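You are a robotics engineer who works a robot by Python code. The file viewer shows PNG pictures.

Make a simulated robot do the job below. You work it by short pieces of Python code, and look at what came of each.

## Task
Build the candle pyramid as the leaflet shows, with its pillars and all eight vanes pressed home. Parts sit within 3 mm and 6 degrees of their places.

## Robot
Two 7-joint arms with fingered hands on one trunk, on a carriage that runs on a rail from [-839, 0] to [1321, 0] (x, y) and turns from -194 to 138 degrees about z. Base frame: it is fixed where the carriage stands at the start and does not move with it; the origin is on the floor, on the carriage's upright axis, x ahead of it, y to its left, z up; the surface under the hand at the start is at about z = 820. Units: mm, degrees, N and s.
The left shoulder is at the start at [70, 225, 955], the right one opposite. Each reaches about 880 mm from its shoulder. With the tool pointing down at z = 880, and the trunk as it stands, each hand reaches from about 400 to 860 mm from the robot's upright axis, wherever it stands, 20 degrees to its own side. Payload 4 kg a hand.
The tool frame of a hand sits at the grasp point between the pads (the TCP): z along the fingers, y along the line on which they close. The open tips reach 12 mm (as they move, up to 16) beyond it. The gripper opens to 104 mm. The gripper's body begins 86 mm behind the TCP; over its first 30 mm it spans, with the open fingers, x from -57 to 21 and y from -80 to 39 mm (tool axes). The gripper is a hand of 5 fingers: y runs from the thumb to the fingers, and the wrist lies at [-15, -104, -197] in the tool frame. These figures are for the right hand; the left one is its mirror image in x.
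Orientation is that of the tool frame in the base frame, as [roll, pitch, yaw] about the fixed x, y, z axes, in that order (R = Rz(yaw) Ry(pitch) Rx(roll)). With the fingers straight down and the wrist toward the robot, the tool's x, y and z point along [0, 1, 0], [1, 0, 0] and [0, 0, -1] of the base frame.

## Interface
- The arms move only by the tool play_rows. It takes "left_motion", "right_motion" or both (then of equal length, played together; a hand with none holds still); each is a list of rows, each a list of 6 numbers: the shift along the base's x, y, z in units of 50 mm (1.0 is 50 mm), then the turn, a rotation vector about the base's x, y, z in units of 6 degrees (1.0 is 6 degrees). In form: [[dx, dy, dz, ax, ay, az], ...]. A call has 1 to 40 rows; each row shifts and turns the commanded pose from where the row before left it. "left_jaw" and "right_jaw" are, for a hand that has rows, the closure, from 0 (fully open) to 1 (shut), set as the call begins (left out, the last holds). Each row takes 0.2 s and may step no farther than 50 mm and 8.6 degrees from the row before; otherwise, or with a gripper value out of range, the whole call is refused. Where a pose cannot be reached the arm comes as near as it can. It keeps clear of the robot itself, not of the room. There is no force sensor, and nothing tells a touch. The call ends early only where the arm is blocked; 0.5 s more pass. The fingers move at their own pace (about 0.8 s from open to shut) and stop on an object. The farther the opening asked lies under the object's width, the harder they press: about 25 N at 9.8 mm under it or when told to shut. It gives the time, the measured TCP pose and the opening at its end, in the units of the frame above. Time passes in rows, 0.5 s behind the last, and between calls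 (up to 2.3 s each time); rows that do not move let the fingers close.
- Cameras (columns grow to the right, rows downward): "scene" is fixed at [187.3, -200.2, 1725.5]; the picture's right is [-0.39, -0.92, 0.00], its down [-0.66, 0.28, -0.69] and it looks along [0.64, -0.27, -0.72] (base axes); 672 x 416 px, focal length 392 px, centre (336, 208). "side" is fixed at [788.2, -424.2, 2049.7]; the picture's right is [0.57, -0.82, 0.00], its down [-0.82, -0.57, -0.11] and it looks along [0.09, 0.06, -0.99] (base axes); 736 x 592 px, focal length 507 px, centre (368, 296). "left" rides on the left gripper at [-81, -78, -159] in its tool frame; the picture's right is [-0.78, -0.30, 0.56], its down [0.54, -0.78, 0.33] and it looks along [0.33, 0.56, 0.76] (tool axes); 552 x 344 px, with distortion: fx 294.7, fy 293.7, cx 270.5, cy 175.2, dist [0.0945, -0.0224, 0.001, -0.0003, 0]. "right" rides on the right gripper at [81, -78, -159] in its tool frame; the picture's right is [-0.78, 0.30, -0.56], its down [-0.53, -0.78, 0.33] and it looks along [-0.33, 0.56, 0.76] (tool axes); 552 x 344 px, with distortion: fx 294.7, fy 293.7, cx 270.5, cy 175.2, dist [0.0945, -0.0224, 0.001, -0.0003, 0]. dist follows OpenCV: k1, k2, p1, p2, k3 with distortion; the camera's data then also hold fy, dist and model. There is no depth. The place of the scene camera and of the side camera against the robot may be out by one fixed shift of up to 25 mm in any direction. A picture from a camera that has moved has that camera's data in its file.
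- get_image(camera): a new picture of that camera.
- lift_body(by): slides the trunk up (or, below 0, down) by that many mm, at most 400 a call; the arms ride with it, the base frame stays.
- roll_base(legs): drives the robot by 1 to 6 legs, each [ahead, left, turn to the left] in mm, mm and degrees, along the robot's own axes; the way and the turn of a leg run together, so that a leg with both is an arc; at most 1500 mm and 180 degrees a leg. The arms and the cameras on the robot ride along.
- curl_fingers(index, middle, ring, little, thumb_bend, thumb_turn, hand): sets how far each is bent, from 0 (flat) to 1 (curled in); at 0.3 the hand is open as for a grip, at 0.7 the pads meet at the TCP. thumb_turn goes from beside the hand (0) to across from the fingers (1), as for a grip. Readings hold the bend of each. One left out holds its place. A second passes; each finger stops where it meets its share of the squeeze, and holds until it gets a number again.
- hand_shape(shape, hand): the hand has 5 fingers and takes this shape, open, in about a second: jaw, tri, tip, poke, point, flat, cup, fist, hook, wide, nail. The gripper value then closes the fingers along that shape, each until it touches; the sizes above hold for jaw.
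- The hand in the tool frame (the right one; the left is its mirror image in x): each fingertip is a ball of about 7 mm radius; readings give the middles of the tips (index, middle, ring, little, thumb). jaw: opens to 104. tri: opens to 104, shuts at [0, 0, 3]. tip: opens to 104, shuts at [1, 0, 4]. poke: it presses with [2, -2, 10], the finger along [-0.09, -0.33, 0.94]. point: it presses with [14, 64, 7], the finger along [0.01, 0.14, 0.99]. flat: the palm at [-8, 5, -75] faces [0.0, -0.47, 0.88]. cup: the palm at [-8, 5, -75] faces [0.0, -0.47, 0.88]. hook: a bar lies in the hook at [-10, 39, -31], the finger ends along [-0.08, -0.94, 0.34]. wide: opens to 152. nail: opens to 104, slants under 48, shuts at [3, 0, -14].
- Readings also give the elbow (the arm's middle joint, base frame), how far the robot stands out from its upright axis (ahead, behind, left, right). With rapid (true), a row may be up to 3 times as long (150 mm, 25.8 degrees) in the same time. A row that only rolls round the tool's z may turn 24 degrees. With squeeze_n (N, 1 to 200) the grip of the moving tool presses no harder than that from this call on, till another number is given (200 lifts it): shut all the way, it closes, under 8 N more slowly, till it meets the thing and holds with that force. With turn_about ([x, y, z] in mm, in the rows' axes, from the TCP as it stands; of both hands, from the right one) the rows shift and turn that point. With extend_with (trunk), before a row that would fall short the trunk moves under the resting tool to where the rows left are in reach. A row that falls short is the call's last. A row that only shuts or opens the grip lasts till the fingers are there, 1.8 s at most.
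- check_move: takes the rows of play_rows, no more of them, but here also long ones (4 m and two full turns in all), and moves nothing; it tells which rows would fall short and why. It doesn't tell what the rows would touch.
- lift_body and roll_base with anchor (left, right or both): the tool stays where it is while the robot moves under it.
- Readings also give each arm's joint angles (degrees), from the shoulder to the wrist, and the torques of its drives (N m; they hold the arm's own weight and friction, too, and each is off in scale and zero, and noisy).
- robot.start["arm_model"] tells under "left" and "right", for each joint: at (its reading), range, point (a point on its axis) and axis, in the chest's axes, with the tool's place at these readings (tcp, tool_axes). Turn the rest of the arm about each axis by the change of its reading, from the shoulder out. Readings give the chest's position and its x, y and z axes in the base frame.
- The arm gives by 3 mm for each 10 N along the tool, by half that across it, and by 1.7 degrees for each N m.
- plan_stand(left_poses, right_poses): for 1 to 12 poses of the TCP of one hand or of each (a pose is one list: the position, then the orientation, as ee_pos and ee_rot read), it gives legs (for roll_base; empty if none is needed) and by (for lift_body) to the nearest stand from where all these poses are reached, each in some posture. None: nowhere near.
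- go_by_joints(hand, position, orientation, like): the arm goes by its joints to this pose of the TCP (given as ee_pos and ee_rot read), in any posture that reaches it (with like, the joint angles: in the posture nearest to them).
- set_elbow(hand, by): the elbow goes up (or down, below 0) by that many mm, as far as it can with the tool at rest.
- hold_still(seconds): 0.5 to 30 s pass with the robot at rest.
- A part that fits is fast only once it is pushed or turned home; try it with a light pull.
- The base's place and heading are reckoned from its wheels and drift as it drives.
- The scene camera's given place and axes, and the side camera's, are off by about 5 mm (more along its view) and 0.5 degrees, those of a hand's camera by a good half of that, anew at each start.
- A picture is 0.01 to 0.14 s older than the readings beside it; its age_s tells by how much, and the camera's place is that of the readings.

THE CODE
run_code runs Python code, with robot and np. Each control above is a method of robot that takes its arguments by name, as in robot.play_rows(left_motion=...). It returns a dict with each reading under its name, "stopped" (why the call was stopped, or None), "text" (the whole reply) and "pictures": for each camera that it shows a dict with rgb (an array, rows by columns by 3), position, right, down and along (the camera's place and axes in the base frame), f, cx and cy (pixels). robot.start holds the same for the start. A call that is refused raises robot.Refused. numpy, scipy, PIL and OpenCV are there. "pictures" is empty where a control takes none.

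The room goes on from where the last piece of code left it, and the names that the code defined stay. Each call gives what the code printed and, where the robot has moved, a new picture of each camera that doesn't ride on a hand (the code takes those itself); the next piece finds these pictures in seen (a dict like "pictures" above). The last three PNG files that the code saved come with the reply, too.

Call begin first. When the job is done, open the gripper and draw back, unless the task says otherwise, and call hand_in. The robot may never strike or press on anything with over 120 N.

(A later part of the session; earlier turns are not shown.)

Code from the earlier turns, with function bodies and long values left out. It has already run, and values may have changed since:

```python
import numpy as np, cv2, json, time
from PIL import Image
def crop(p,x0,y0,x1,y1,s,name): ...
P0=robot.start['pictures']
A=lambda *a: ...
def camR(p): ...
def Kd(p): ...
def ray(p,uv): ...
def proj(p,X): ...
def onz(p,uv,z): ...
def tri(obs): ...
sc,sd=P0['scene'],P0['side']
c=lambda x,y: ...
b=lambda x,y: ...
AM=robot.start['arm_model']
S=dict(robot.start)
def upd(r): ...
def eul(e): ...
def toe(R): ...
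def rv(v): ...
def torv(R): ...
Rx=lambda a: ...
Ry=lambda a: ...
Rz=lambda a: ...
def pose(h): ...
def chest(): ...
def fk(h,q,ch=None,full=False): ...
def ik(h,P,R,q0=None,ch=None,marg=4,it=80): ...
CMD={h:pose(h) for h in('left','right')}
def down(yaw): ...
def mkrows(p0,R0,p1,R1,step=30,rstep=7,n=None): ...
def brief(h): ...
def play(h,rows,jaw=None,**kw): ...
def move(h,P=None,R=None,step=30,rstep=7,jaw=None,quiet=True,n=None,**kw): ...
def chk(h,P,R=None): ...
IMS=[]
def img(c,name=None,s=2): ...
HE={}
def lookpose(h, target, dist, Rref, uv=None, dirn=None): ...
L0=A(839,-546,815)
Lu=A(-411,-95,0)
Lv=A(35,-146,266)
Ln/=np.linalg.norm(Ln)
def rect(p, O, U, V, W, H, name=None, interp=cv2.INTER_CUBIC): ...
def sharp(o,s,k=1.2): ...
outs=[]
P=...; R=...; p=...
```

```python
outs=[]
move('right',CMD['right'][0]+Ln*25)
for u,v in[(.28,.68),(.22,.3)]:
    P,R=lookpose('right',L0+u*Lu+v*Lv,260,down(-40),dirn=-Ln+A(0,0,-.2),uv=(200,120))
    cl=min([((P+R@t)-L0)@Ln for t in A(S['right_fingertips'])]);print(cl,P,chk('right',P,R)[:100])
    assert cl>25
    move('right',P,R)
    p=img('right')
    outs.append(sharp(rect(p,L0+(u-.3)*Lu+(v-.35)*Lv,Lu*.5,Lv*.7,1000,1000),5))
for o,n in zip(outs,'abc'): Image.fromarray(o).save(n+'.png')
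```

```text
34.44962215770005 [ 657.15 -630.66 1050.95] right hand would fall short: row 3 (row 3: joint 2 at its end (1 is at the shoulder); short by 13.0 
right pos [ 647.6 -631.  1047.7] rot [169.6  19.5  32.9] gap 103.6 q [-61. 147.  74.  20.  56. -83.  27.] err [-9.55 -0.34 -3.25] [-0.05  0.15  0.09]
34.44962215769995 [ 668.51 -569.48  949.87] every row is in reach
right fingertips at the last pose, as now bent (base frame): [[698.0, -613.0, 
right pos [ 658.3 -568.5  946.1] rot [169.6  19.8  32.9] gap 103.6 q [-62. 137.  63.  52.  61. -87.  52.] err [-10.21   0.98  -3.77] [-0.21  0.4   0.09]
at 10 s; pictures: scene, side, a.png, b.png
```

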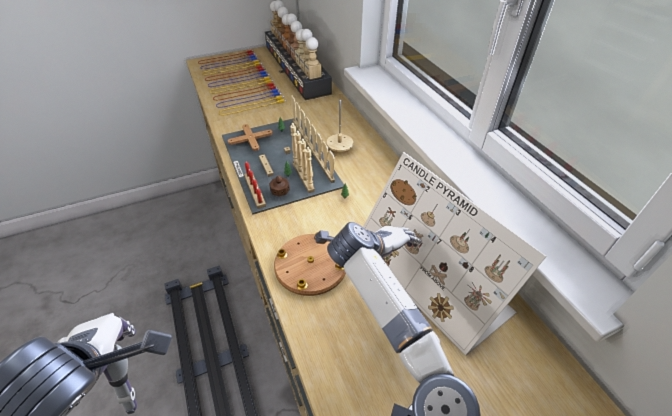

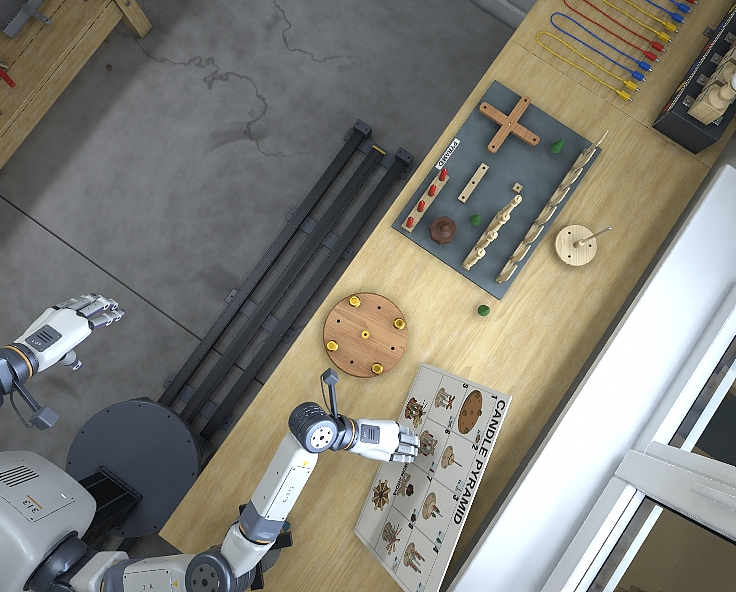

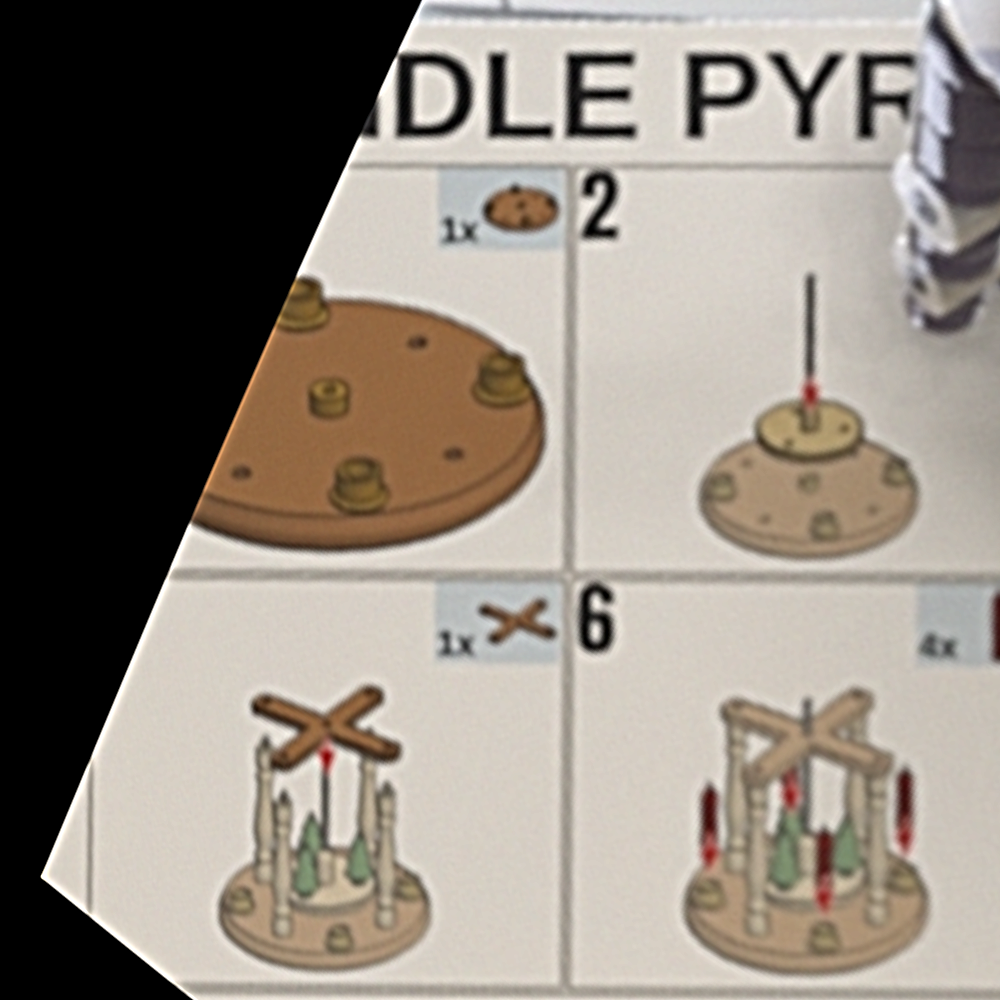

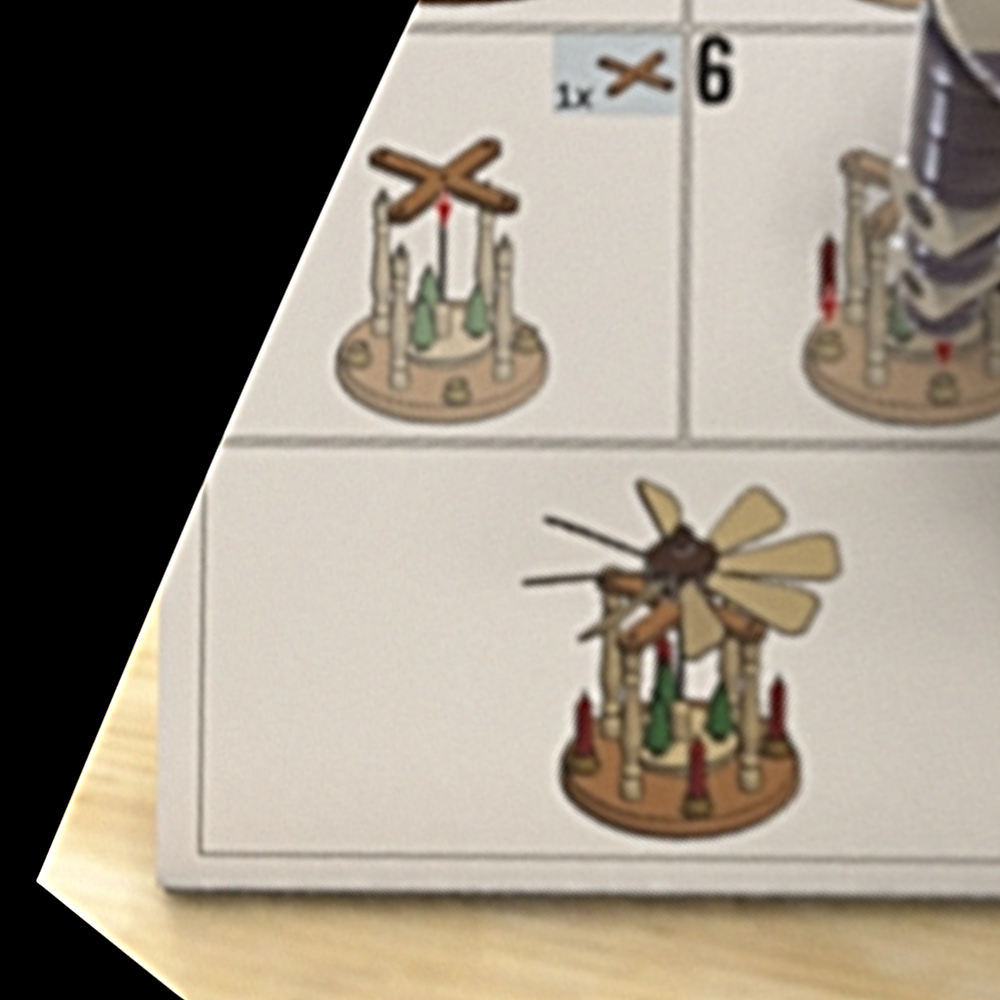

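```python
print(S['right_elbow'])
CMD['right']=pose('right')
r=move('right',CMD['right'][0]+A(-40,110,90),quiet=False)
print(r['text'])
r=upd(robot.lift_body(by=250));print(r['text'])
CMD={h:pose(h) for h in('left','right')}
```

```text
[305.1, -444.2, 1069.2]
right pos [ 619.3 -457.5 1036.8] rot [169.5  19.5  32.9] gap 103.6 q [ -50.  142.   63.   65.   66. -103.   59.] err [1.  1.  0.7] [ 0.08 -0.3   0.03]
time: 11.8
left_ee_pos: [530.8, -21.3, 1132.2]
left_ee_rot: [179.9, 0.0, 90.1]
left_finger_gap: 103.6
left_shape: jaw
left_bend: [0.3, 0.3, 0.3, 0.3, 0.3, 0.97]
left_fingertips: [[-6.2, 58.5, 2.8], [11.1, 59.1, 3.6], [27.9, 60.1, -0.5], [42.2, 57.1, -18.9], [0.3, -59.3, 2.3]]
left_joint angles: [117.6, 4.0, -57.9, 69.4, 68.3, -115.2, 57.9]
left_joint torques: [16.5, 1.54, 3.72, -0.83, -0.85, 0.5, -0.04]
left_elbow: [365.4, 233.1, 1122.5]
right_ee_pos: [619.3, -457.5, 1036.8]
right_ee_rot: [169.5, 19.5, 32.9]
right_finger_gap: 103.6
right_shape: jaw
right_bend: [0.3, 0.3, 0.3, 0.3, 0.3, 0.97]
right_fingertips: [[6.4, 57.5, 2.8], [-11.2, 58.2, 4.4], [-27.0, 58.6, -0.3], [-44.1, 56.8, -18.1], [-0.9, -59.2, 2.4]]
right_joint angles: [-49.8, 141.8, 62.8, 65.2, 66.1, -103.2, 58.6]
right_joint torques: [15.47, 4.93, 5.8, -2.8, -0.95, 0.08, -0.01]
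right_elbow: [287.2, -418.8, 1124.7]
right joints allow a turn about the tool's z of: [20.0, -100.0]
trunk travel left (down, up): [-450.0, 490.0]
robot x, y, heading: [2.2, 0.7, -0.0]
stands out: [1541.0, 1059.0, 310.0, 531.0]
chest position: [0.1, 0.0, 954.7]
chest axes: [[1.0, 0.0, 0.0002], [0.0, 1.0, -0.0001], [-0.0002, 0.0001, 1.0]]
time: 15.5
left_ee_pos: [531.5, -20.9, 1381.5]
left_ee_rot: [-180.0, 0.0, 90.1]
left_finger_gap: 103.6
left_shape: jaw
left_bend: [0.3, 0.3, 0.3, 0.3, 0.3, 0.97]
left_fingertips: [[-6.2, 58.5, 2.8], [11.1, 59.1, 3.6], [27.9, 60.1, -0.5], [42.2, 57.1, -18.9], [0.3, -59.3, 2.3]]
left_joint angles: [117.7, 3.8, -57.8, 69.0, 68.2, -115.2, 57.6]
left_joint torques: [18.03, 0.66, 4.05, -1.35, -0.82, 0.41, -0.13]
left_elbow: [366.3, 228.4, 1374.4]
right_ee_pos: [619.0, -459.2, 1284.2]
right_ee_rot: [169.7, 19.8, 32.8]
right_finger_gap: 103.6
right_shape: jaw
right_bend: [0.3, 0.3, 0.3, 0.3, 0.3, 0.97]
right_fingertips: [[6.4, 57.5, 2.8], [-11.2, 58.2, 4.4], [-27.0, 58.6, -0.3], [-44.1, 56.8, -18.1], [-0.9, -59.2, 2.4]]
right_joint angles: [-49.5, 141.9, 62.3, 65.1, 66.6, -103.1, 58.6]
right_joint torques: [16.36, 6.01, 5.99, -2.83, -1.02, 0.12, 0.0]
right_elbow: [287.0, -418.8, 1378.9]
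trunk travel left (down, up): [-700.0, 240.0]
robot x, y, heading: [2.2, 0.7, -0.0]
stands out: [1541.0, 1059.0, 309.0, 531.0]
chest position: [0.9, -1.5, 1204.2]
chest axes: [[1.0, 0.0, -0.0003], [0.0, 1.0, 0.0001], [0.0003, -0.0001, 1.0]]
at 16 s; pictures: scene, side
```

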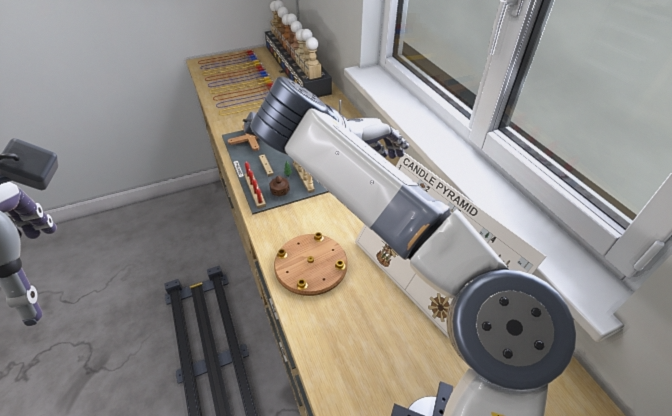

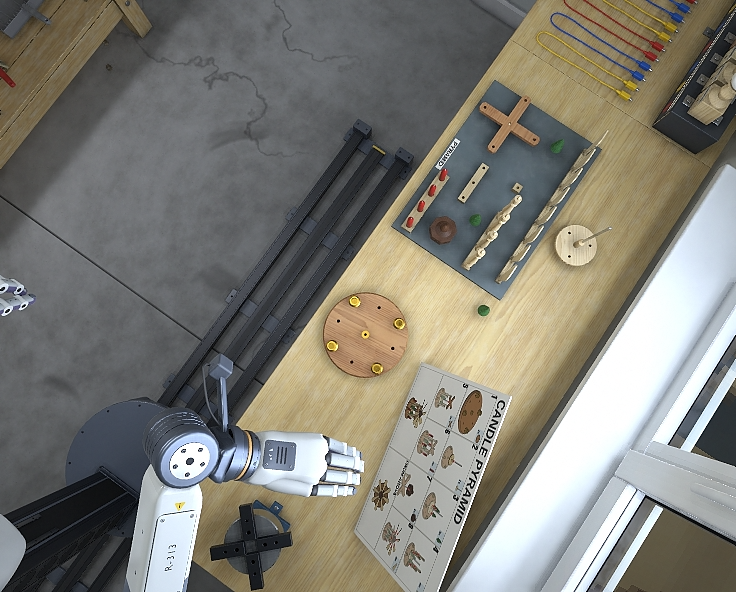

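```python
def mkch(x,hd,z): return A(x,0,z),Rz(hd)
def marg(h,q):
    rg=A(AM[h]['range']);return np.minimum(q-rg[:,0],rg[:,1]-q)
def ikc(h,P,R,q0,ch,it=40):
    # IK then centre joints in the null space
    q,e=ik(h,P,R,q0,ch,marg=1,it=40)
    if e>1: return q,-e
    rg=A(AM[h]['range'])
    for k in range(it):
        p,r,pts,axs=fk(h,q,ch,True);J=np.vstack([np.cross(axs,p-pts).T,axs.T*200]);n=np.linalg.svd(J)[2][-1]
        g=np.exp(-(q-rg[:,0])/10)-np.exp(-(rg[:,1]-q)/10);s=n@g
        if abs(s)<2e-3*np.abs(g).max()+1e-4:break
        q2,e2=ik(h,P,R,q+n*np.sign(s)*4,ch,marg=1,it=6)
        c=lambda q:np.sum(np.exp(-(q-rg[:,0])/10)+np.exp(-(rg[:,1]-q)/10))
        if e2>1 or c(q2)>c(q):break
        q=q2
    return q,marg(h,q).min()
QS={'right':[60,30,40,80,60,-70,0],'left':[60,30,-40,80,60,-70,0]}
t=time.time()
print(AM['right']['axis'][2],AM['left']['axis'][2])
for h in('left','right'):
  s=1 if h=='left' else -1
  for q0 in ([60,30,-40,80,60,-70,0],[60,30,0,80,0,70,0],[60,30,40,80,-60,-70,0]):
    print(h,ikc(h,A(500,s*200,900),down(0),q0,mkch(0,0,1200)))
print(time.time()-t)
```

```text
[-0.4105, -0.8284, 0.381] [-0.8841, -0.0687, -0.4623]
left (array([ 72.31,  57.75, -89.79, 124.83,  37.72, -71.56,  76.12]), np.float64(19.17495958981955))
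left (array([ 73.98,  57.74, -91.74, 124.82,  37.9 , -70.98,  76.91]), np.float64(19.175059330754806))
left (array([ 50.31,  54.88, -64.01, 124.83,  34.43, -79.35,  65.13]), np.float64(19.17383075049976))
right (array([ 72.32,  57.74, -89.8 , 124.81,  37.73, -71.57,  76.12]), np.float64(19.189299957540044))
right (array([ 74.08,  57.73, -91.84, 124.81,  37.92, -70.96,  76.94]), np.float64(19.189385697620637))
right (array([ 50.33,  54.87, -64.02, 124.81,  34.44, -79.35,  65.13]), np.float64(19.1874077325605))
0.5767602920532227
at 16 s; pictures: none, as the robot has not moved
```

```python
T={'base':(817,-395,880),'baseH':(817,-395,1130),'turn':(1255,-670,1000),'tree1':(1018,-587,870),'tree3':(1470,-517,870),'pil':(1170,-498,1000),'pilH':(1170,-498,1100),'cross':(1454,-389,830),'cand':(1100,-328,870),'hub':(1126,-403,860),'vane1':(1120,-585,920),'vane8':(1510,-585,920)}
Q0=[60,50,-70,100,40,-70,60]
for x,hd,z in[(1100,-90,1200),(1100,-90,1350),(1250,-90,1250),(1250,-110,1300),(900,-45,1250),(800,-30,1250),(650,-40,1200),(500,-45,1150),(817,-90,1300)]:
    print('stand',x,hd,z)
    for h in('right','left'):
        o=[]
        for n,P in T.items():
            best=[int(max(-1,ikc(h,A(P),down(hd+y*(1 if h=='right' else -1)),Q0,mkch(x,hd,z),it=10)[1])) for y in(-30,15,60)]
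            o.append('%s%s'%(n,best))
        print('  ',h,' '.join(o))
```

```text
stand 1100 -90 1200
   right base[3, 6, 20] baseH[3, 6, 20] turn[-1, 15, 17] tree1[25, 43, 54] tree3[-1, -1, -1] pil[20, 34, 39] pilH[21, 30, 41] cross[-1, -1, -1] cand[10, 6, 8] hub[19, 20, 23] vane1[19, 43, 47] vane8[-1, -1, -1]
   left base[-1, -1, 11] baseH[-1, -1, 10] turn[29, 54, 53] tree1[18, 32, 37] tree3[28, 35, 53] pil[20, 20, 29] pilH[20, 23, 32] cross[9, 16, 31] cand[10, 6, 8] hub[17, 14, 19] vane1[19, 44, 53] vane8[42, 50, 47]
stand 1100 -90 1350
   right base[22, 24, 36] baseH[-1, 1, 16] turn[-1, 11, 12] tree1[36, 51, 52] tree3[-1, -1, -1] pil[12, 36, 44] pilH[20, 35, 40] cross[-1, -1, -1] cand[6, 25, 27] hub[14, 38, 40] vane1[26, 40, 43] vane8[-1, -1, -1]
   left base[-1, -1, 9] baseH[-1, -1, 10] turn[39, 58, 55] tree1[13, 27, 31] tree3[45, 51, 62] pil[15, 27, 36] pilH[16, 21, 30] cross[31, 37, 51] cand[6, 25, 27] hub[15, 33, 37] vane1[32, 45, 48] vane8[55, 63, 53]
stand 1250 -90 1250
   right base[17, 27, 36] baseH[9, 20, 37] turn[27, 39, 41] tree1[38, 45, 61] tree3[-1, 11, 18] pil[16, 21, 30] pilH[21, 20, 30] cross[-1, 14, 24] cand[4, -1, 8] hub[11, 12, 21] vane1[27, 40, 53] vane8[-1, -1, 6]
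   left base[-1, -1, -1] baseH[-1, -1, -1] turn[28, 41, 42] tree1[-1, 4, 9] tree3[30, 30, 44] pil[19, 35, 41] pilH[20, 32, 41] cross[14, 13, 24] cand[2, 18, 30] hub[9, 27, 38] vane1[10, 24, 30] vane8[38, 41, 58]
stand 1250 -110 1300
   right base[34, 37, 52] baseH[21, 23, 39] turn[-1, 1, 6] tree1[29, 41, 42] tree3[-1, -1, -1] pil[15, 32, 41] pilH[17, 33, 41] cross[-1, -1, 3] cand[10, 18, 22] hub[11, 32, 36] vane1[17, 31, 36] vane8[-1, -1, -1]
   left base[-1, -1, 6] baseH[-1, 2, 11] turn[37, 48, 57] tree1[23, 36, 38] tree3[22, 29, 44] pil[13, 21, 31] pilH[18, 18, 28] cross[12, 17, 28] cand[13, 24, 26] hub[12, 28, 33] vane1[30, 49, 56] vane8[29, 38, 47]
stand 900 -45 1250
   right base[-1, -1, 9] baseH[-1, -1, 1] turn[42, 60, 43] tree1[27, 32, 49] tree3[-1, -1, -1] pil[19, 27, 40] pilH[15, 27, 39] cross[-1, 16, 15] cand[11, 9, 15] hub[16, 19, 28] vane1[36, 38, 54] vane8[-1, -1, -1]
   left base[-1, -1, -1] baseH[-1, -1, -1] turn[-1, -1, -1] tree1[-1, -1, -1] tree3[-1, 25, -1] pil[7, 21, 29] pilH[6, 21, 29] cross[41, 51, 48] cand[12, 26, 28] hub[10, 27, 37] vane1[-1, 1, 8] vane8[-1, -1, -1]
stand 800 -30 1250
   right base[-1, -1, 8] baseH[-1, -1, -1] turn[47, 58, 6] tree1[28, 36, 54] tree3[-1, -1, -1] pil[29, 33, 49] pilH[21, 33, 49] cross[-1, 16, -1] cand[13, 14, 23] hub[26, 25, 37] vane1[38, 43, 56] vane8[-1, -1, -1]
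   left base[-1, -1, -1] baseH[-1, -1, -1] turn[-1, -1, -1] tree1[-1, -1, -1] tree3[-1, -1, -1] pil[-1, 5, 12] pilH[-1, 5, 12] cross[-1, -1, -1] cand[9, 25, 36] hub[2, 17, 25] vane1[-1, -1, -1] vane8[-1, -1, -1]
stand 650 -40 1200
   right base[2, 1, 12] baseH[2, 1, 12] turn[-1, -1, -1] tree1[40, 58, 59] tree3[-1, -1, -1] pil[30, 42, 39] pilH[26, 41, 37] cross[-1, -1, -1] cand[18, 41, 46] hub[28, 43, 45] vane1[41, 50, 38] vane8[-1, -1, -1]
   left base[-1, 13, 25] baseH[1, 14, 25] turn[-1, -1, -1] tree1[-1, 1, -1] tree3[-1, -1, -1] pil[13, 28, 26] pilH[11, 26, 24] cross[-1, -1, -1] cand[20, 39, 48] hub[28, 42, 45] vane1[-1, -1, -1] vane8[-1, -1, -1]
stand 500 -45 1150
   right base[15, 24, 33] baseH[21, 29, 40] turn[-1, -1, -1] tree1[14, 29, -1] tree3[-1, -1, -1] pil[-1, -1, -1] pilH[-1, -1, -1] cross[-1, -1, -1] cand[-1, 8, 10] hub[-1, -1, -1] vane1[-1, -1, -1] vane8[-1, -1, -1]
   left base[17, 35, 40] baseH[21, 27, 46] turn[-1, -1, -1] tree1[-1, 5, -1] tree3[-1, -1, -1] pil[-1, -1, -1] pilH[-1, -1, -1] cross[-1, -1, -1] cand[35, 54, 56] hub[41, 52, 42] vane1[-1, -1, -1] vane8[-1, -1, -1]
stand 817 -90 1300
   right base[9, 24, 27] baseH[20, 9, 13] turn[-1, -1, -1] tree1[-1, 8, 13] tree3[-1, -1, -1] pil[-1, -1, -1] pilH[-1, -1, -1] cross[-1, -1, -1] cand[-1, 1, 11] hub[-1, -1, 5] vane1[-1, -1, -1] vane8[-1, -1, -1]
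   left base[9, 24, 27] baseH[20, 9, 13] turn[53, 64, 26] tree1[39, 50, 65] tree3[65, 40, -1] pil[22, 28, 45] pilH[19, 25, 42] cross[58, 15, 32] cand[7, 10, 22] hub[19, 23, 36] vane1[43, 48, 60] vane8[42, -1, -1]
at 16 s; pictures: none, as the robot has not moved
```

```python
def sync(*hs):
    for h in hs or('left','right'): CMD[h]=pose(h)
def gj(h,P,R,like=None):
    r=upd(robot.go_by_joints(hand=h,position=[float(x) for x in P],orientation=[float(x) for x in toe(R)],**({'like':[float(x) for x in like]} if like is not None else {})))
    CMD[h]=(A(P),R);print(brief(h),r['stopped'],'elbow',S[h+'_elbow']);return r
upd(robot.lift_body(by=110));sync()
for h,s in(('right',-1),('left',1)):
    P=A(500,s*230,1250);R=down(-s*20);q,m=ikc(h,P,R,Q0,chest());print(q,m)
    gj(h,P,R,q)
```

```text
[109.54  65.62 -87.7  119.77  85.42 -73.17  37.09] 24.23210951287774
right pos [ 500.4 -230.4 1249.9] rot [-180.     0.1  110. ] gap 103.6 q [104.  66. -82. 120.  84. -75.  37.] None elbow [224.5, -530.1, 1361.9]
[109.41  65.82 -87.74 119.99  85.31 -73.05  37.11] 24.013431633360838
left pos [ 498.9  229.5 1249. ] rot [-179.9   -0.1   70.2] gap 103.6 q [106.  66. -83. 120.  85. -75.  37.] None elbow [220.6, 523.5, 1358.9]
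at 26 s; pictures: scene, side
```

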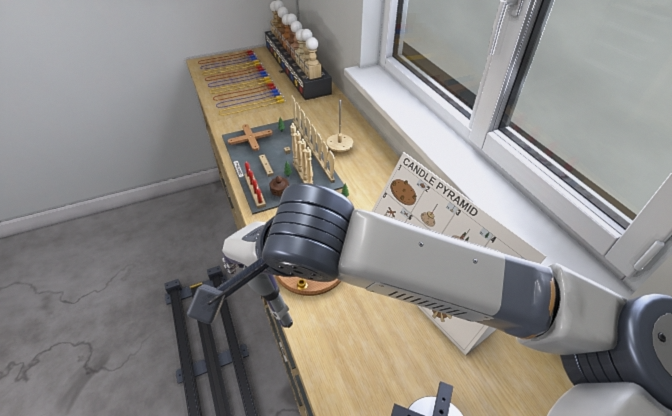

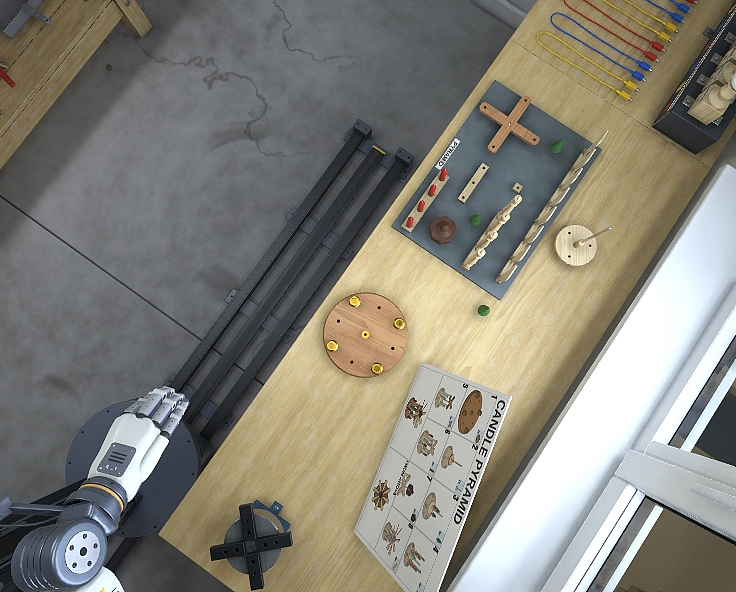

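```python
r=upd(robot.roll_base(legs=[[948,0,0],[0,0,-90]]));print(r['text']);sync()
p=img('left','a.png');p=img('right','b.png')
```

```text
time: 34.9
left_ee_pos: [1188.8, -496.1, 1249.7]
left_ee_rot: [-179.9, -0.1, -19.1]
left_finger_gap: 103.6
left_shape: jaw
left_bend: [0.3, 0.3, 0.3, 0.3, 0.3, 0.97]
left_fingertips: [[-6.2, 58.5, 2.8], [11.1, 59.1, 3.6], [27.9, 60.1, -0.5], [42.2, 57.1, -18.9], [0.3, -59.3, 2.3]]
left_joint angles: [106.2, 65.4, -83.3, 119.6, 84.8, -75.2, 36.9]
left_joint torques: [12.05, -2.27, 4.97, -1.18, -0.63, 0.63, 0.05]
left_elbow: [1479.1, -212.7, 1362.0]
right_ee_pos: [728.2, -502.2, 1250.5]
right_ee_rot: [180.0, 0.2, 20.8]
right_finger_gap: 103.6
right_shape: jaw
right_bend: [0.3, 0.3, 0.3, 0.3, 0.3, 0.97]
right_fingertips: [[6.4, 57.5, 2.8], [-11.2, 58.2, 4.4], [-27.0, 58.6, -0.3], [-44.1, 56.8, -18.1], [-0.9, -59.2, 2.4]]
right_joint angles: [106.5, 65.6, -83.8, 119.7, 84.9, -74.7, 36.7]
right_joint torques: [11.54, -3.18, 7.64, -1.88, -0.53, 0.63, 0.02]
right_elbow: [430.2, -226.8, 1360.1]
trunk travel left (down, up): [-808.0, 132.0]
robot x, y, heading: [949.9, 5.0, -89.3]
stands out: [578.0, 228.0, 596.0, 2012.0]
chest position: [951.5, -0.4, 1311.3]
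chest axes: [[0.0129, -0.9999, 0.0], [0.9999, 0.0129, -0.0004], [0.0004, 0.0, 1.0]]
at 35 s; pictures: scene, side, a.png, b.png
```

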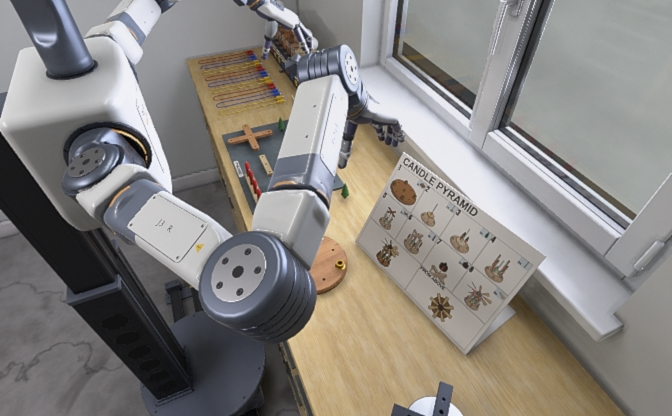

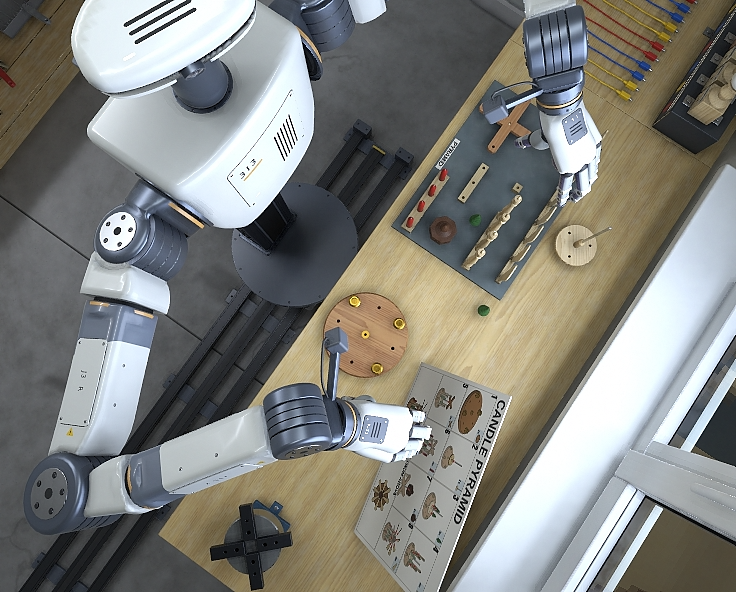

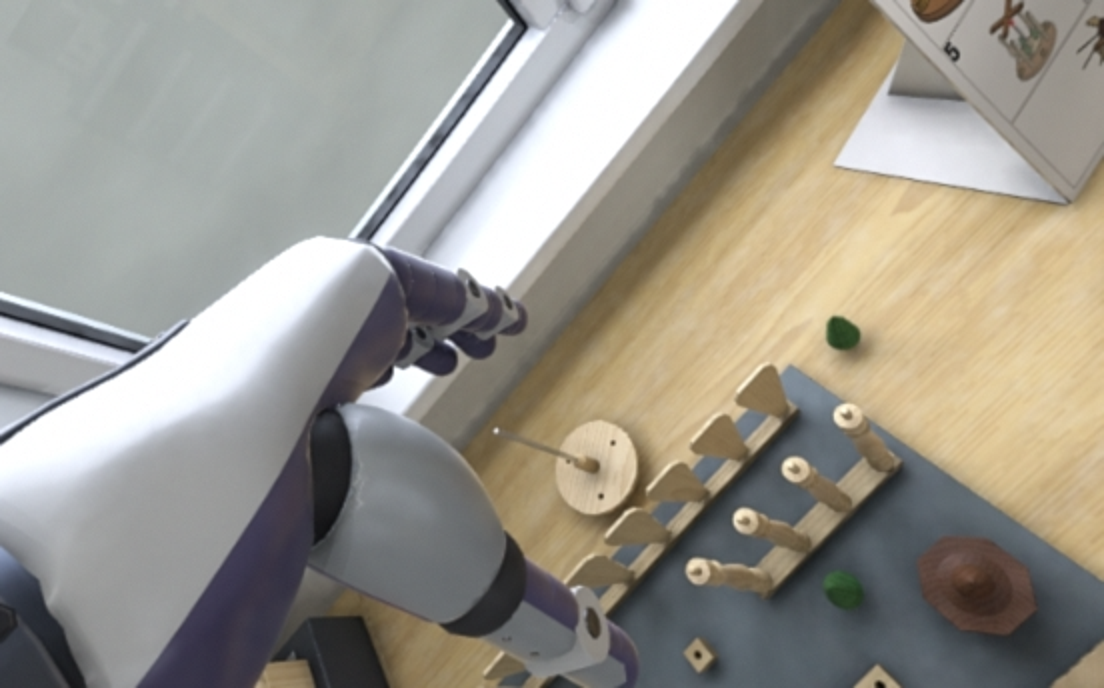

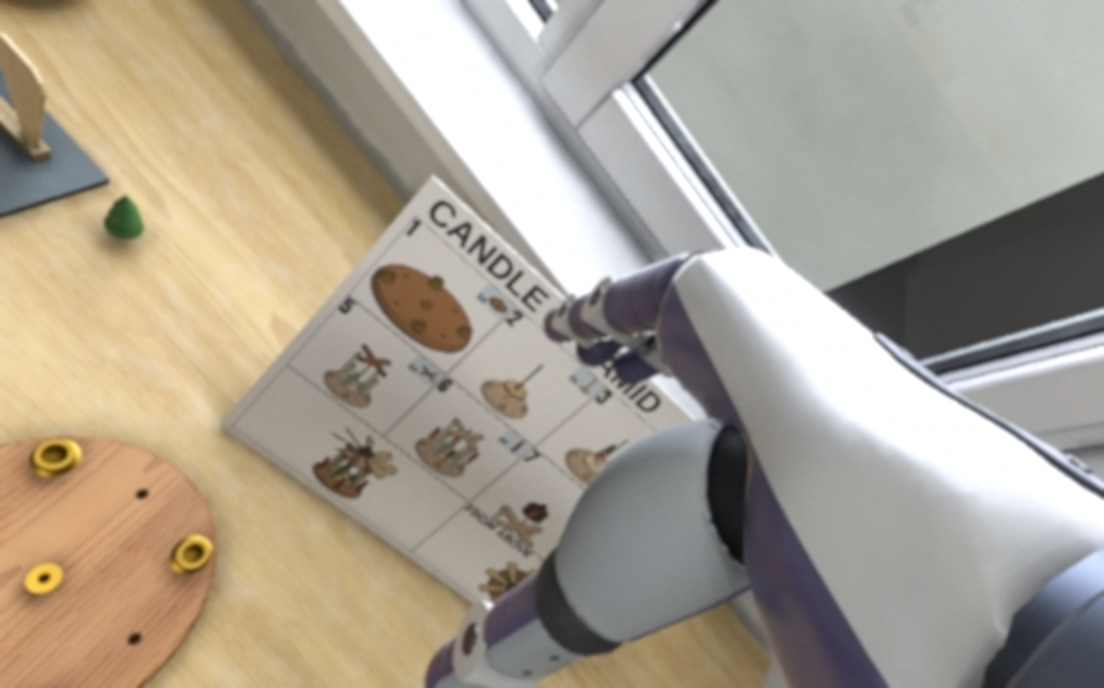

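```python
def reach(h,P,R,n=None):
    p0,R0=CMD[h];rows=mkrows(p0,R0,A(P),R,50,8.5)
    t=robot.check_move(**{h+'_motion':[[float(x) for x in r] for r in rows][:40]})['text']
    return t.startswith('every row is in reach'),t
def mv(h,P=None,R=None,**kw):
    P=CMD[h][0] if P is None else A(P);R=CMD[h][1] if R is None else R
    ok,t=reach(h,P,R)
    if not ok: raise RuntimeError(t)
    return move(h,P,R,**kw)
for i,(P,yaw) in enumerate([((1290,-640,1080),-90),((1180,-480,1075),-110),((1420,-450,1000),-90)]):
    mv('left',(P[0],P[1],max(P[2],1080)),down(yaw));mv('left',P,quiet=False)
    p=img('left','abc'[i]+'.png',2.5);print(p['id'])
```

```text
left pos [1288.6 -639.8 1080.4] rot [179.9   0.   -0.1] gap 103.6 q [ 90.  59. -95.  92.  66. -55.  41.] err [-1.4  0.2  0.4] [-0.1  0.  -0.1]
8
left pos [1180.5 -479.9 1074.8] rot [179.8  -0.1 -20. ] gap 103.6 q [ 87.  69. -95. 128.  57. -57.  48.] err [ 0.5  0.1 -0.2] [-0.22 -0.03 -0.  ]
9
left pos [1419.1 -451.   999. ] rot [-179.7    0.2   -0.1] gap 103.6 q [ 75.  94. -97. 113.  62. -36.  32.] err [-0.9 -1.  -1. ] [ 0.3  0.2 -0.1]
10
at 44 s; pictures: scene, side, a.png, b.png, c.png
```

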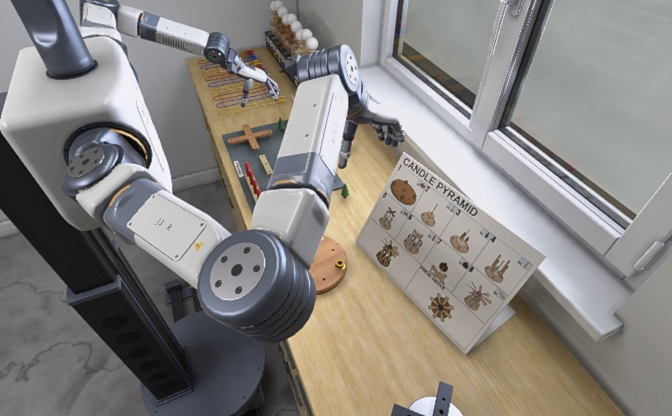

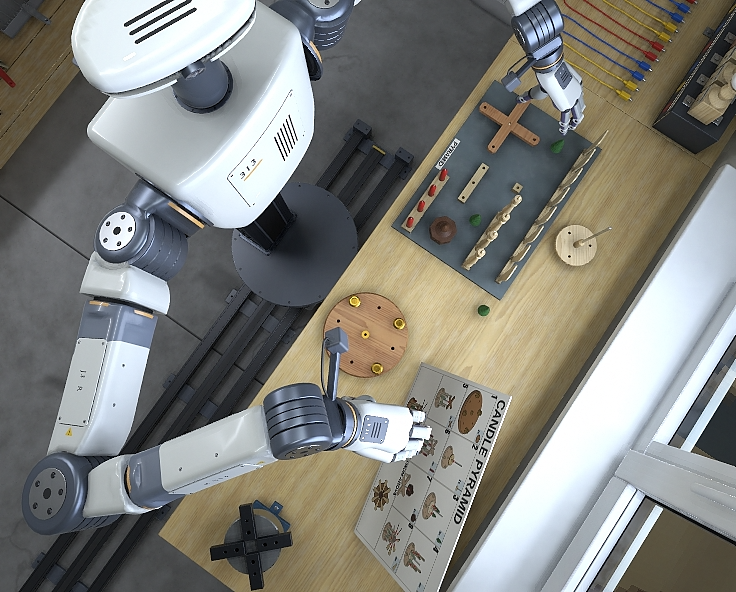

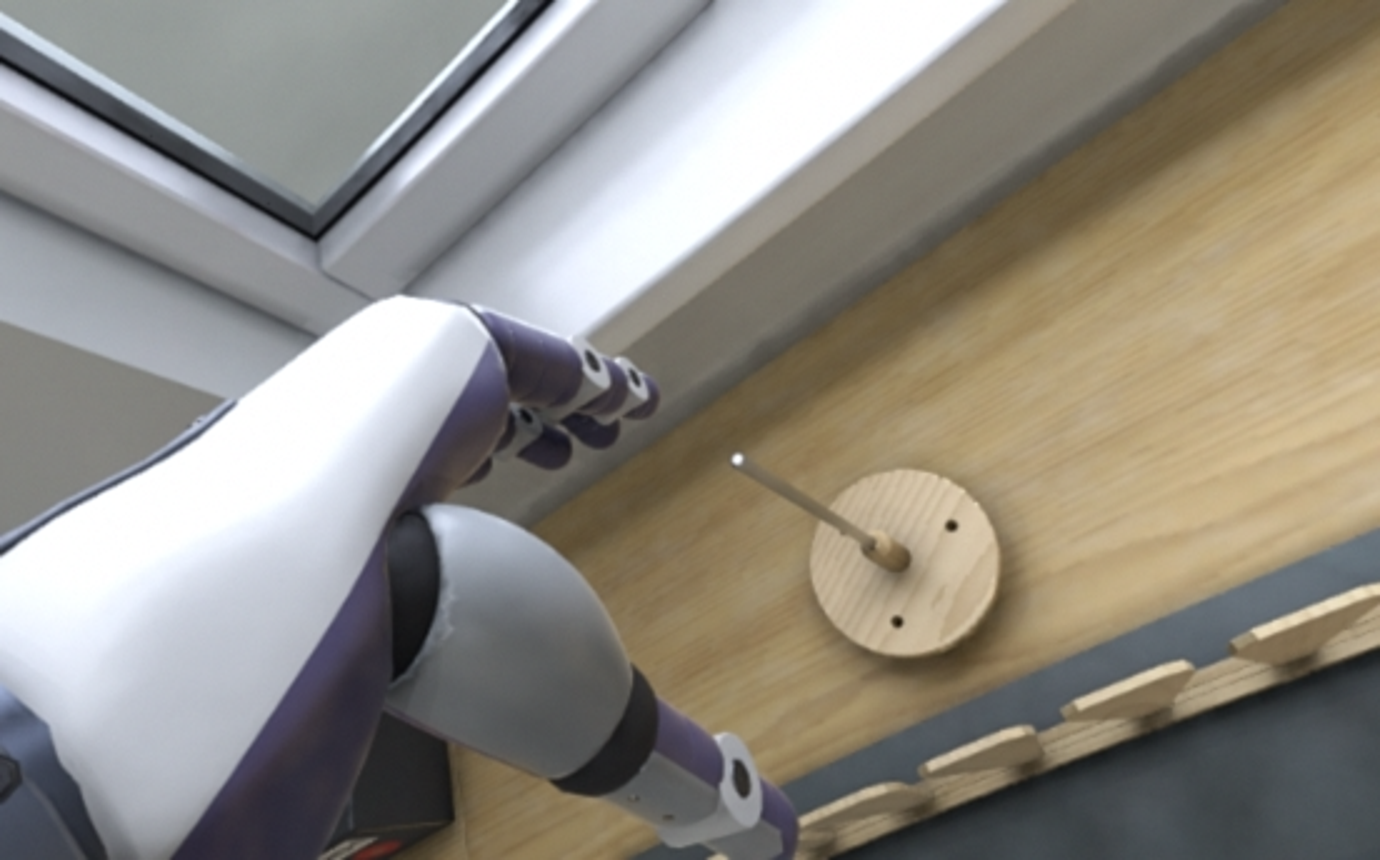

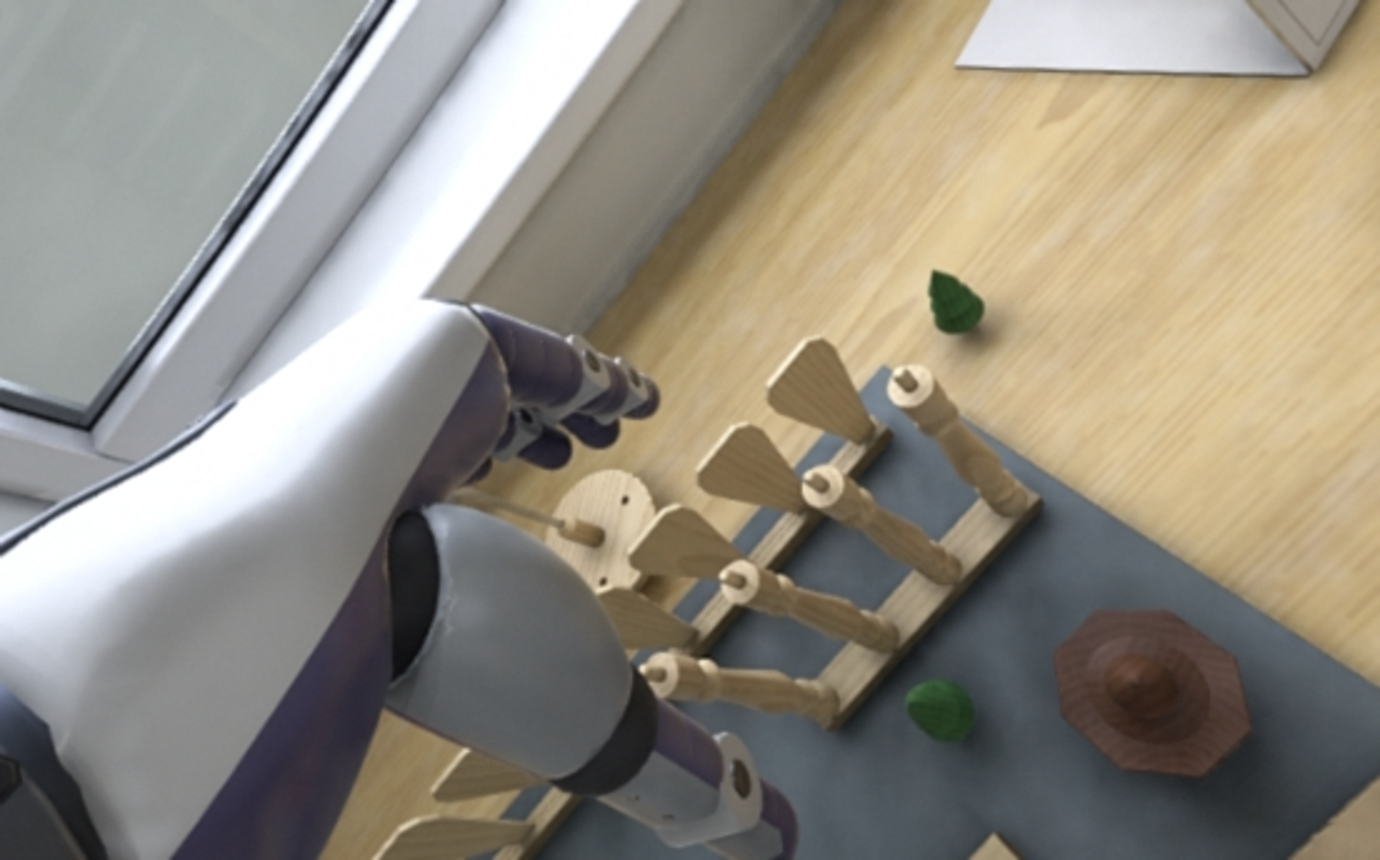

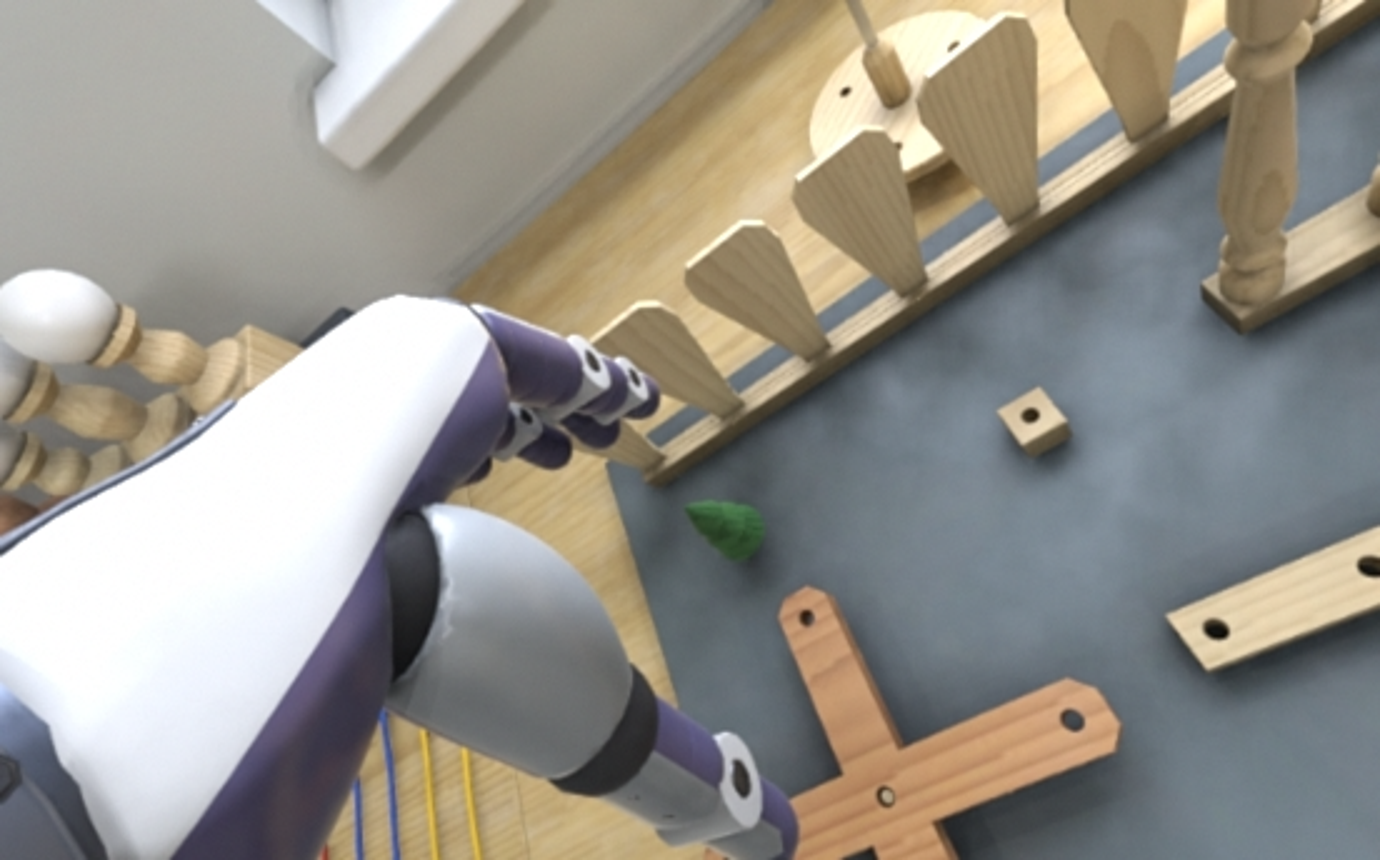

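```python
# rough obstacle model: boxes (lo,hi) and vertical cylinders (x,y,r,ztop)
OB={'table':('b',(150,-1000,0),(2500,-272,818)),
    'sill':('b',(0,-1100,0),(2500,-810,1030)),
    'wall':('b',(0,-1300,0),(2500,-900,2500)),
    'pillars':('b',(1075,-512,800),(1250,-482,1002)),
    'vanes':('b',(1090,-600,800),(1540,-570,938)),
    'candles':('b',(1080,-342,800),(1260,-312,892)),
    'hub':('c',1126,-403,40,893),'t1':('c',1018,-587,17,892),'t2':('c',1193,-454,17,894),'t3':('c',1470,-517,17,890),
    'tt':('c',1275,-685,55,850),'shaft':('c',1285,-688,10,1015),'cross':('c',1454,-389,90,840),
    'base':('c',817,-395,103,860),'lamps':('b',(1590,-900,800),(2300,-690,1100)),'chuck':('c',330,-470,100,980),'leaf':('l',)}
def sdf(o,X):
    if o[0]=='b':
        lo,hi=A(o[1]),A(o[2]);d=np.maximum(lo-X,X-hi);return np.linalg.norm(np.maximum(d,0),axis=1)+np.minimum(d.max(1),0)
    if o[0]=='c':
        d=np.c_[np.hypot(X[:,0]-o[1],X[:,1]-o[2])-o[3],X[:,2]-o[4]];return np.linalg.norm(np.maximum(d,0),axis=1)+np.minimum(d.max(1),0)
    if o[0]=='l':
        U=Lu/np.linalg.norm(Lu);V=np.cross(Ln,U);V*=np.sign(V[2]);Y=np.c_[(X-L0)@U,(X-L0)@V,(X-L0)@Ln]
        return sdf(('b',(-8,0,-150),(430,312,4)),Y)
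def handpts(h,tips=None):
    s=1 if h=='right' else -1
    tips=A(S[h+'_fingertips']) if tips is None else A(tips)
    L=[]
    kn=A([[12,28,-72],[-8,30,-74],[-27,26,-72],[-45,18,-72]])*A(s,1,1)
    for t,k in zip(tips[:4],kn):
        for a in np.linspace(0,1,6): L.append(np.r_[t*(1-a)+k*a+A(0,14*np.sin(np.pi*a),0),8+4*a])
    k=A(5*s,-35,-100)
    for a in np.linspace(0,1,7): L.append(np.r_[tips[4]*(1-a)+k*a+A(0,-10*np.sin(np.pi*a),0),8+14*a])
    for c,r in[((-15,0,-95),42),((-15,-30,-125),42),((-15,-65,-160),42),((-15,-104,-197),55),((81,-80,-165),28),((45,-90,-175),20)]: L.append(np.r_[A(c)*A(s,1,1),r])
    return np.array(L)
def clear(h,P,R,q=None,skip=(),tips=None,extra=None):
    H=handpts(h,tips)
    if extra is not None: H=np.vstack([H,extra])
    X=H[:,:3]@R.T+P;r=H[:,3]
    if q is not None:
        _,_,pts,_=fk(h,q,None,True)
        for a,b,rr in((pts[1],pts[3],60),(pts[3],pts[5],55)):
            for t in np.linspace(0,1,7): X=np.vstack([X,a*(1-t)+b*t]);r=np.r_[r,rr]
    best=(1e9,None)
    for n,o in OB.items():
        if n in skip: continue
        d=(sdf(o,X)-r).min()
        if d<best[0]:best=(round(d,1),n)
    return best
def armpts(h,P,R,q):
    H=handpts(h);X=H[:,:3]@R.T+P;r=H[:,3]
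    _,_,pts,_=fk(h,q,None,True)
    for t in np.linspace(0,1,7): X=np.vstack([X,pts[3]*(1-t)+pts[5]*t]);r=np.r_[r,55]
    return X,r
def other(h): return 'left' if h=='right' else 'right'
def selfclear(h,P,R,q,o=None):
    X,r=armpts(h,P,R,q);g=other(h)
    Y,s=armpts(g,*(o if o is not None else (*pose(g),S[g+'_joint angles'])))
    return (np.linalg.norm(X[:,None]-Y[None],axis=2)-r[:,None]-s[None]).min()
def pathclear(h,P,R,skip=(),extra=None,frm=None):
    p0,R0,q=frm if frm is not None else (*CMD[h],A(S[h+'_joint angles']))
    w=torv(R@R0.T);n=int(max(np.linalg.norm(P-p0)/20,np.linalg.norm(w)/5))+1;best=(1e9,None);sb=1e9
    for k in range(1,n+1):
        p=p0+(P-p0)*k/n;r=rv(w*k/n)@R0;q,e=ik(h,p,r,q,marg=0,it=15)
        c=clear(h,p,r,q,skip,extra=extra);sb=min(sb,selfclear(h,p,r,q))
        if c[0]<best[0]:best=c
    return best,round(sb,1)
def go(h,P=None,R=None,need=15,skip=(),extra=None,**kw):
    P=CMD[h][0] if P is None else A(P);R=CMD[h][1] if R is None else R
    c,s=pathclear(h,P,R,skip,extra)
    if c[0]<need or s<min(need,15): raise RuntimeError('path clearance %s self %s'%(c,s))
    return mv(h,P,R,**kw)
def views(h,target,dist,dirn,uv=None,top=4,need=15,skip=(),rolls=range(-180,180,15)):
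    out=[];d=A(dirn)/np.linalg.norm(dirn)
    _,R0=lookpose(h,target,dist,down(np.degrees(np.arctan2(d[1],d[0]))),uv,d)
    for a in rolls:
        P,R=lookpose(h,target,dist,rv(d*a)@R0,uv)
        c=clear(h,P,R,skip=skip)
        if c[0]<need: continue
        q,m=ikc(h,P,R,S[h+'_joint angles'],None,it=15)
        if m<2: continue
        c=clear(h,P,R,q,skip=skip);s=selfclear(h,P,R,q)
        if c[0]<need or s<15: continue
        out.append((m,a,P,R,q,c,s))
    out.sort(key=lambda o:-min(o[0],25)+abs(o[1])*.02)
    for o in out[:top]: print('m%.0f roll%d'%o[:2],o[2].round(),toe(o[3]).round(),o[4].round(),o[5],round(o[6]))
    return out
print(*tri([(IMS[8],(737/2.5,459/2.5)),(IMS[6],(497/2,431/2))]))
print('sill',onz(IMS[10],(357/2.5,168/2.5),900),tri([(IMS[10],(318/2.5,92/2.5)),(sd,(729,166))]),tri([(sc,(344,69)),(sd,(729,166))]))
go('left',(1300,-450,1150),down(-110))
go('left',(1120,-450,1200),down(-90))
o=views('right',(1120,-450,1230),260,(1,-.15,-.1))
```

```text
[1290.33 -709.3  1005.88] [array([-0.4,  0.2]), array([ 0.1, -0.2])]
sill [1635.05 -974.89  900.  ] (array([1542.78, -831.69, 1006.24]), [array([-3. ,  0.8]), array([-1.2,  1.9])]) (array([1587.82, -845.06,  954.43]), [array([ 1.8, -0.2]), array([-2.2, -2.5])])
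m40 roll0 [1026. -510. 1208.] [133.   1.  84.] [ 54.  30. -50. 104. 107. -40. -41.] (np.float64(175.4), 'pillars') 25
m39 roll-15 [1027. -515. 1228.] [134.  16.  86.] [ 58.  31. -51. 105. 106. -39. -51.] (np.float64(191.7), 'chuck') 21
m40 roll15 [1026. -500. 1190.] [132. -14.  83.] [ 49.  29. -47. 104. 106. -41. -30.] (np.float64(159.7), 'pillars') 28
m37 roll-30 [1029. -516. 1249.] [135.  31.  88.] [ 61.  32. -52. 107. 104. -38. -60.] (np.float64(199.5), 'chuck') 18
at 48 s; pictures: scene, side
```

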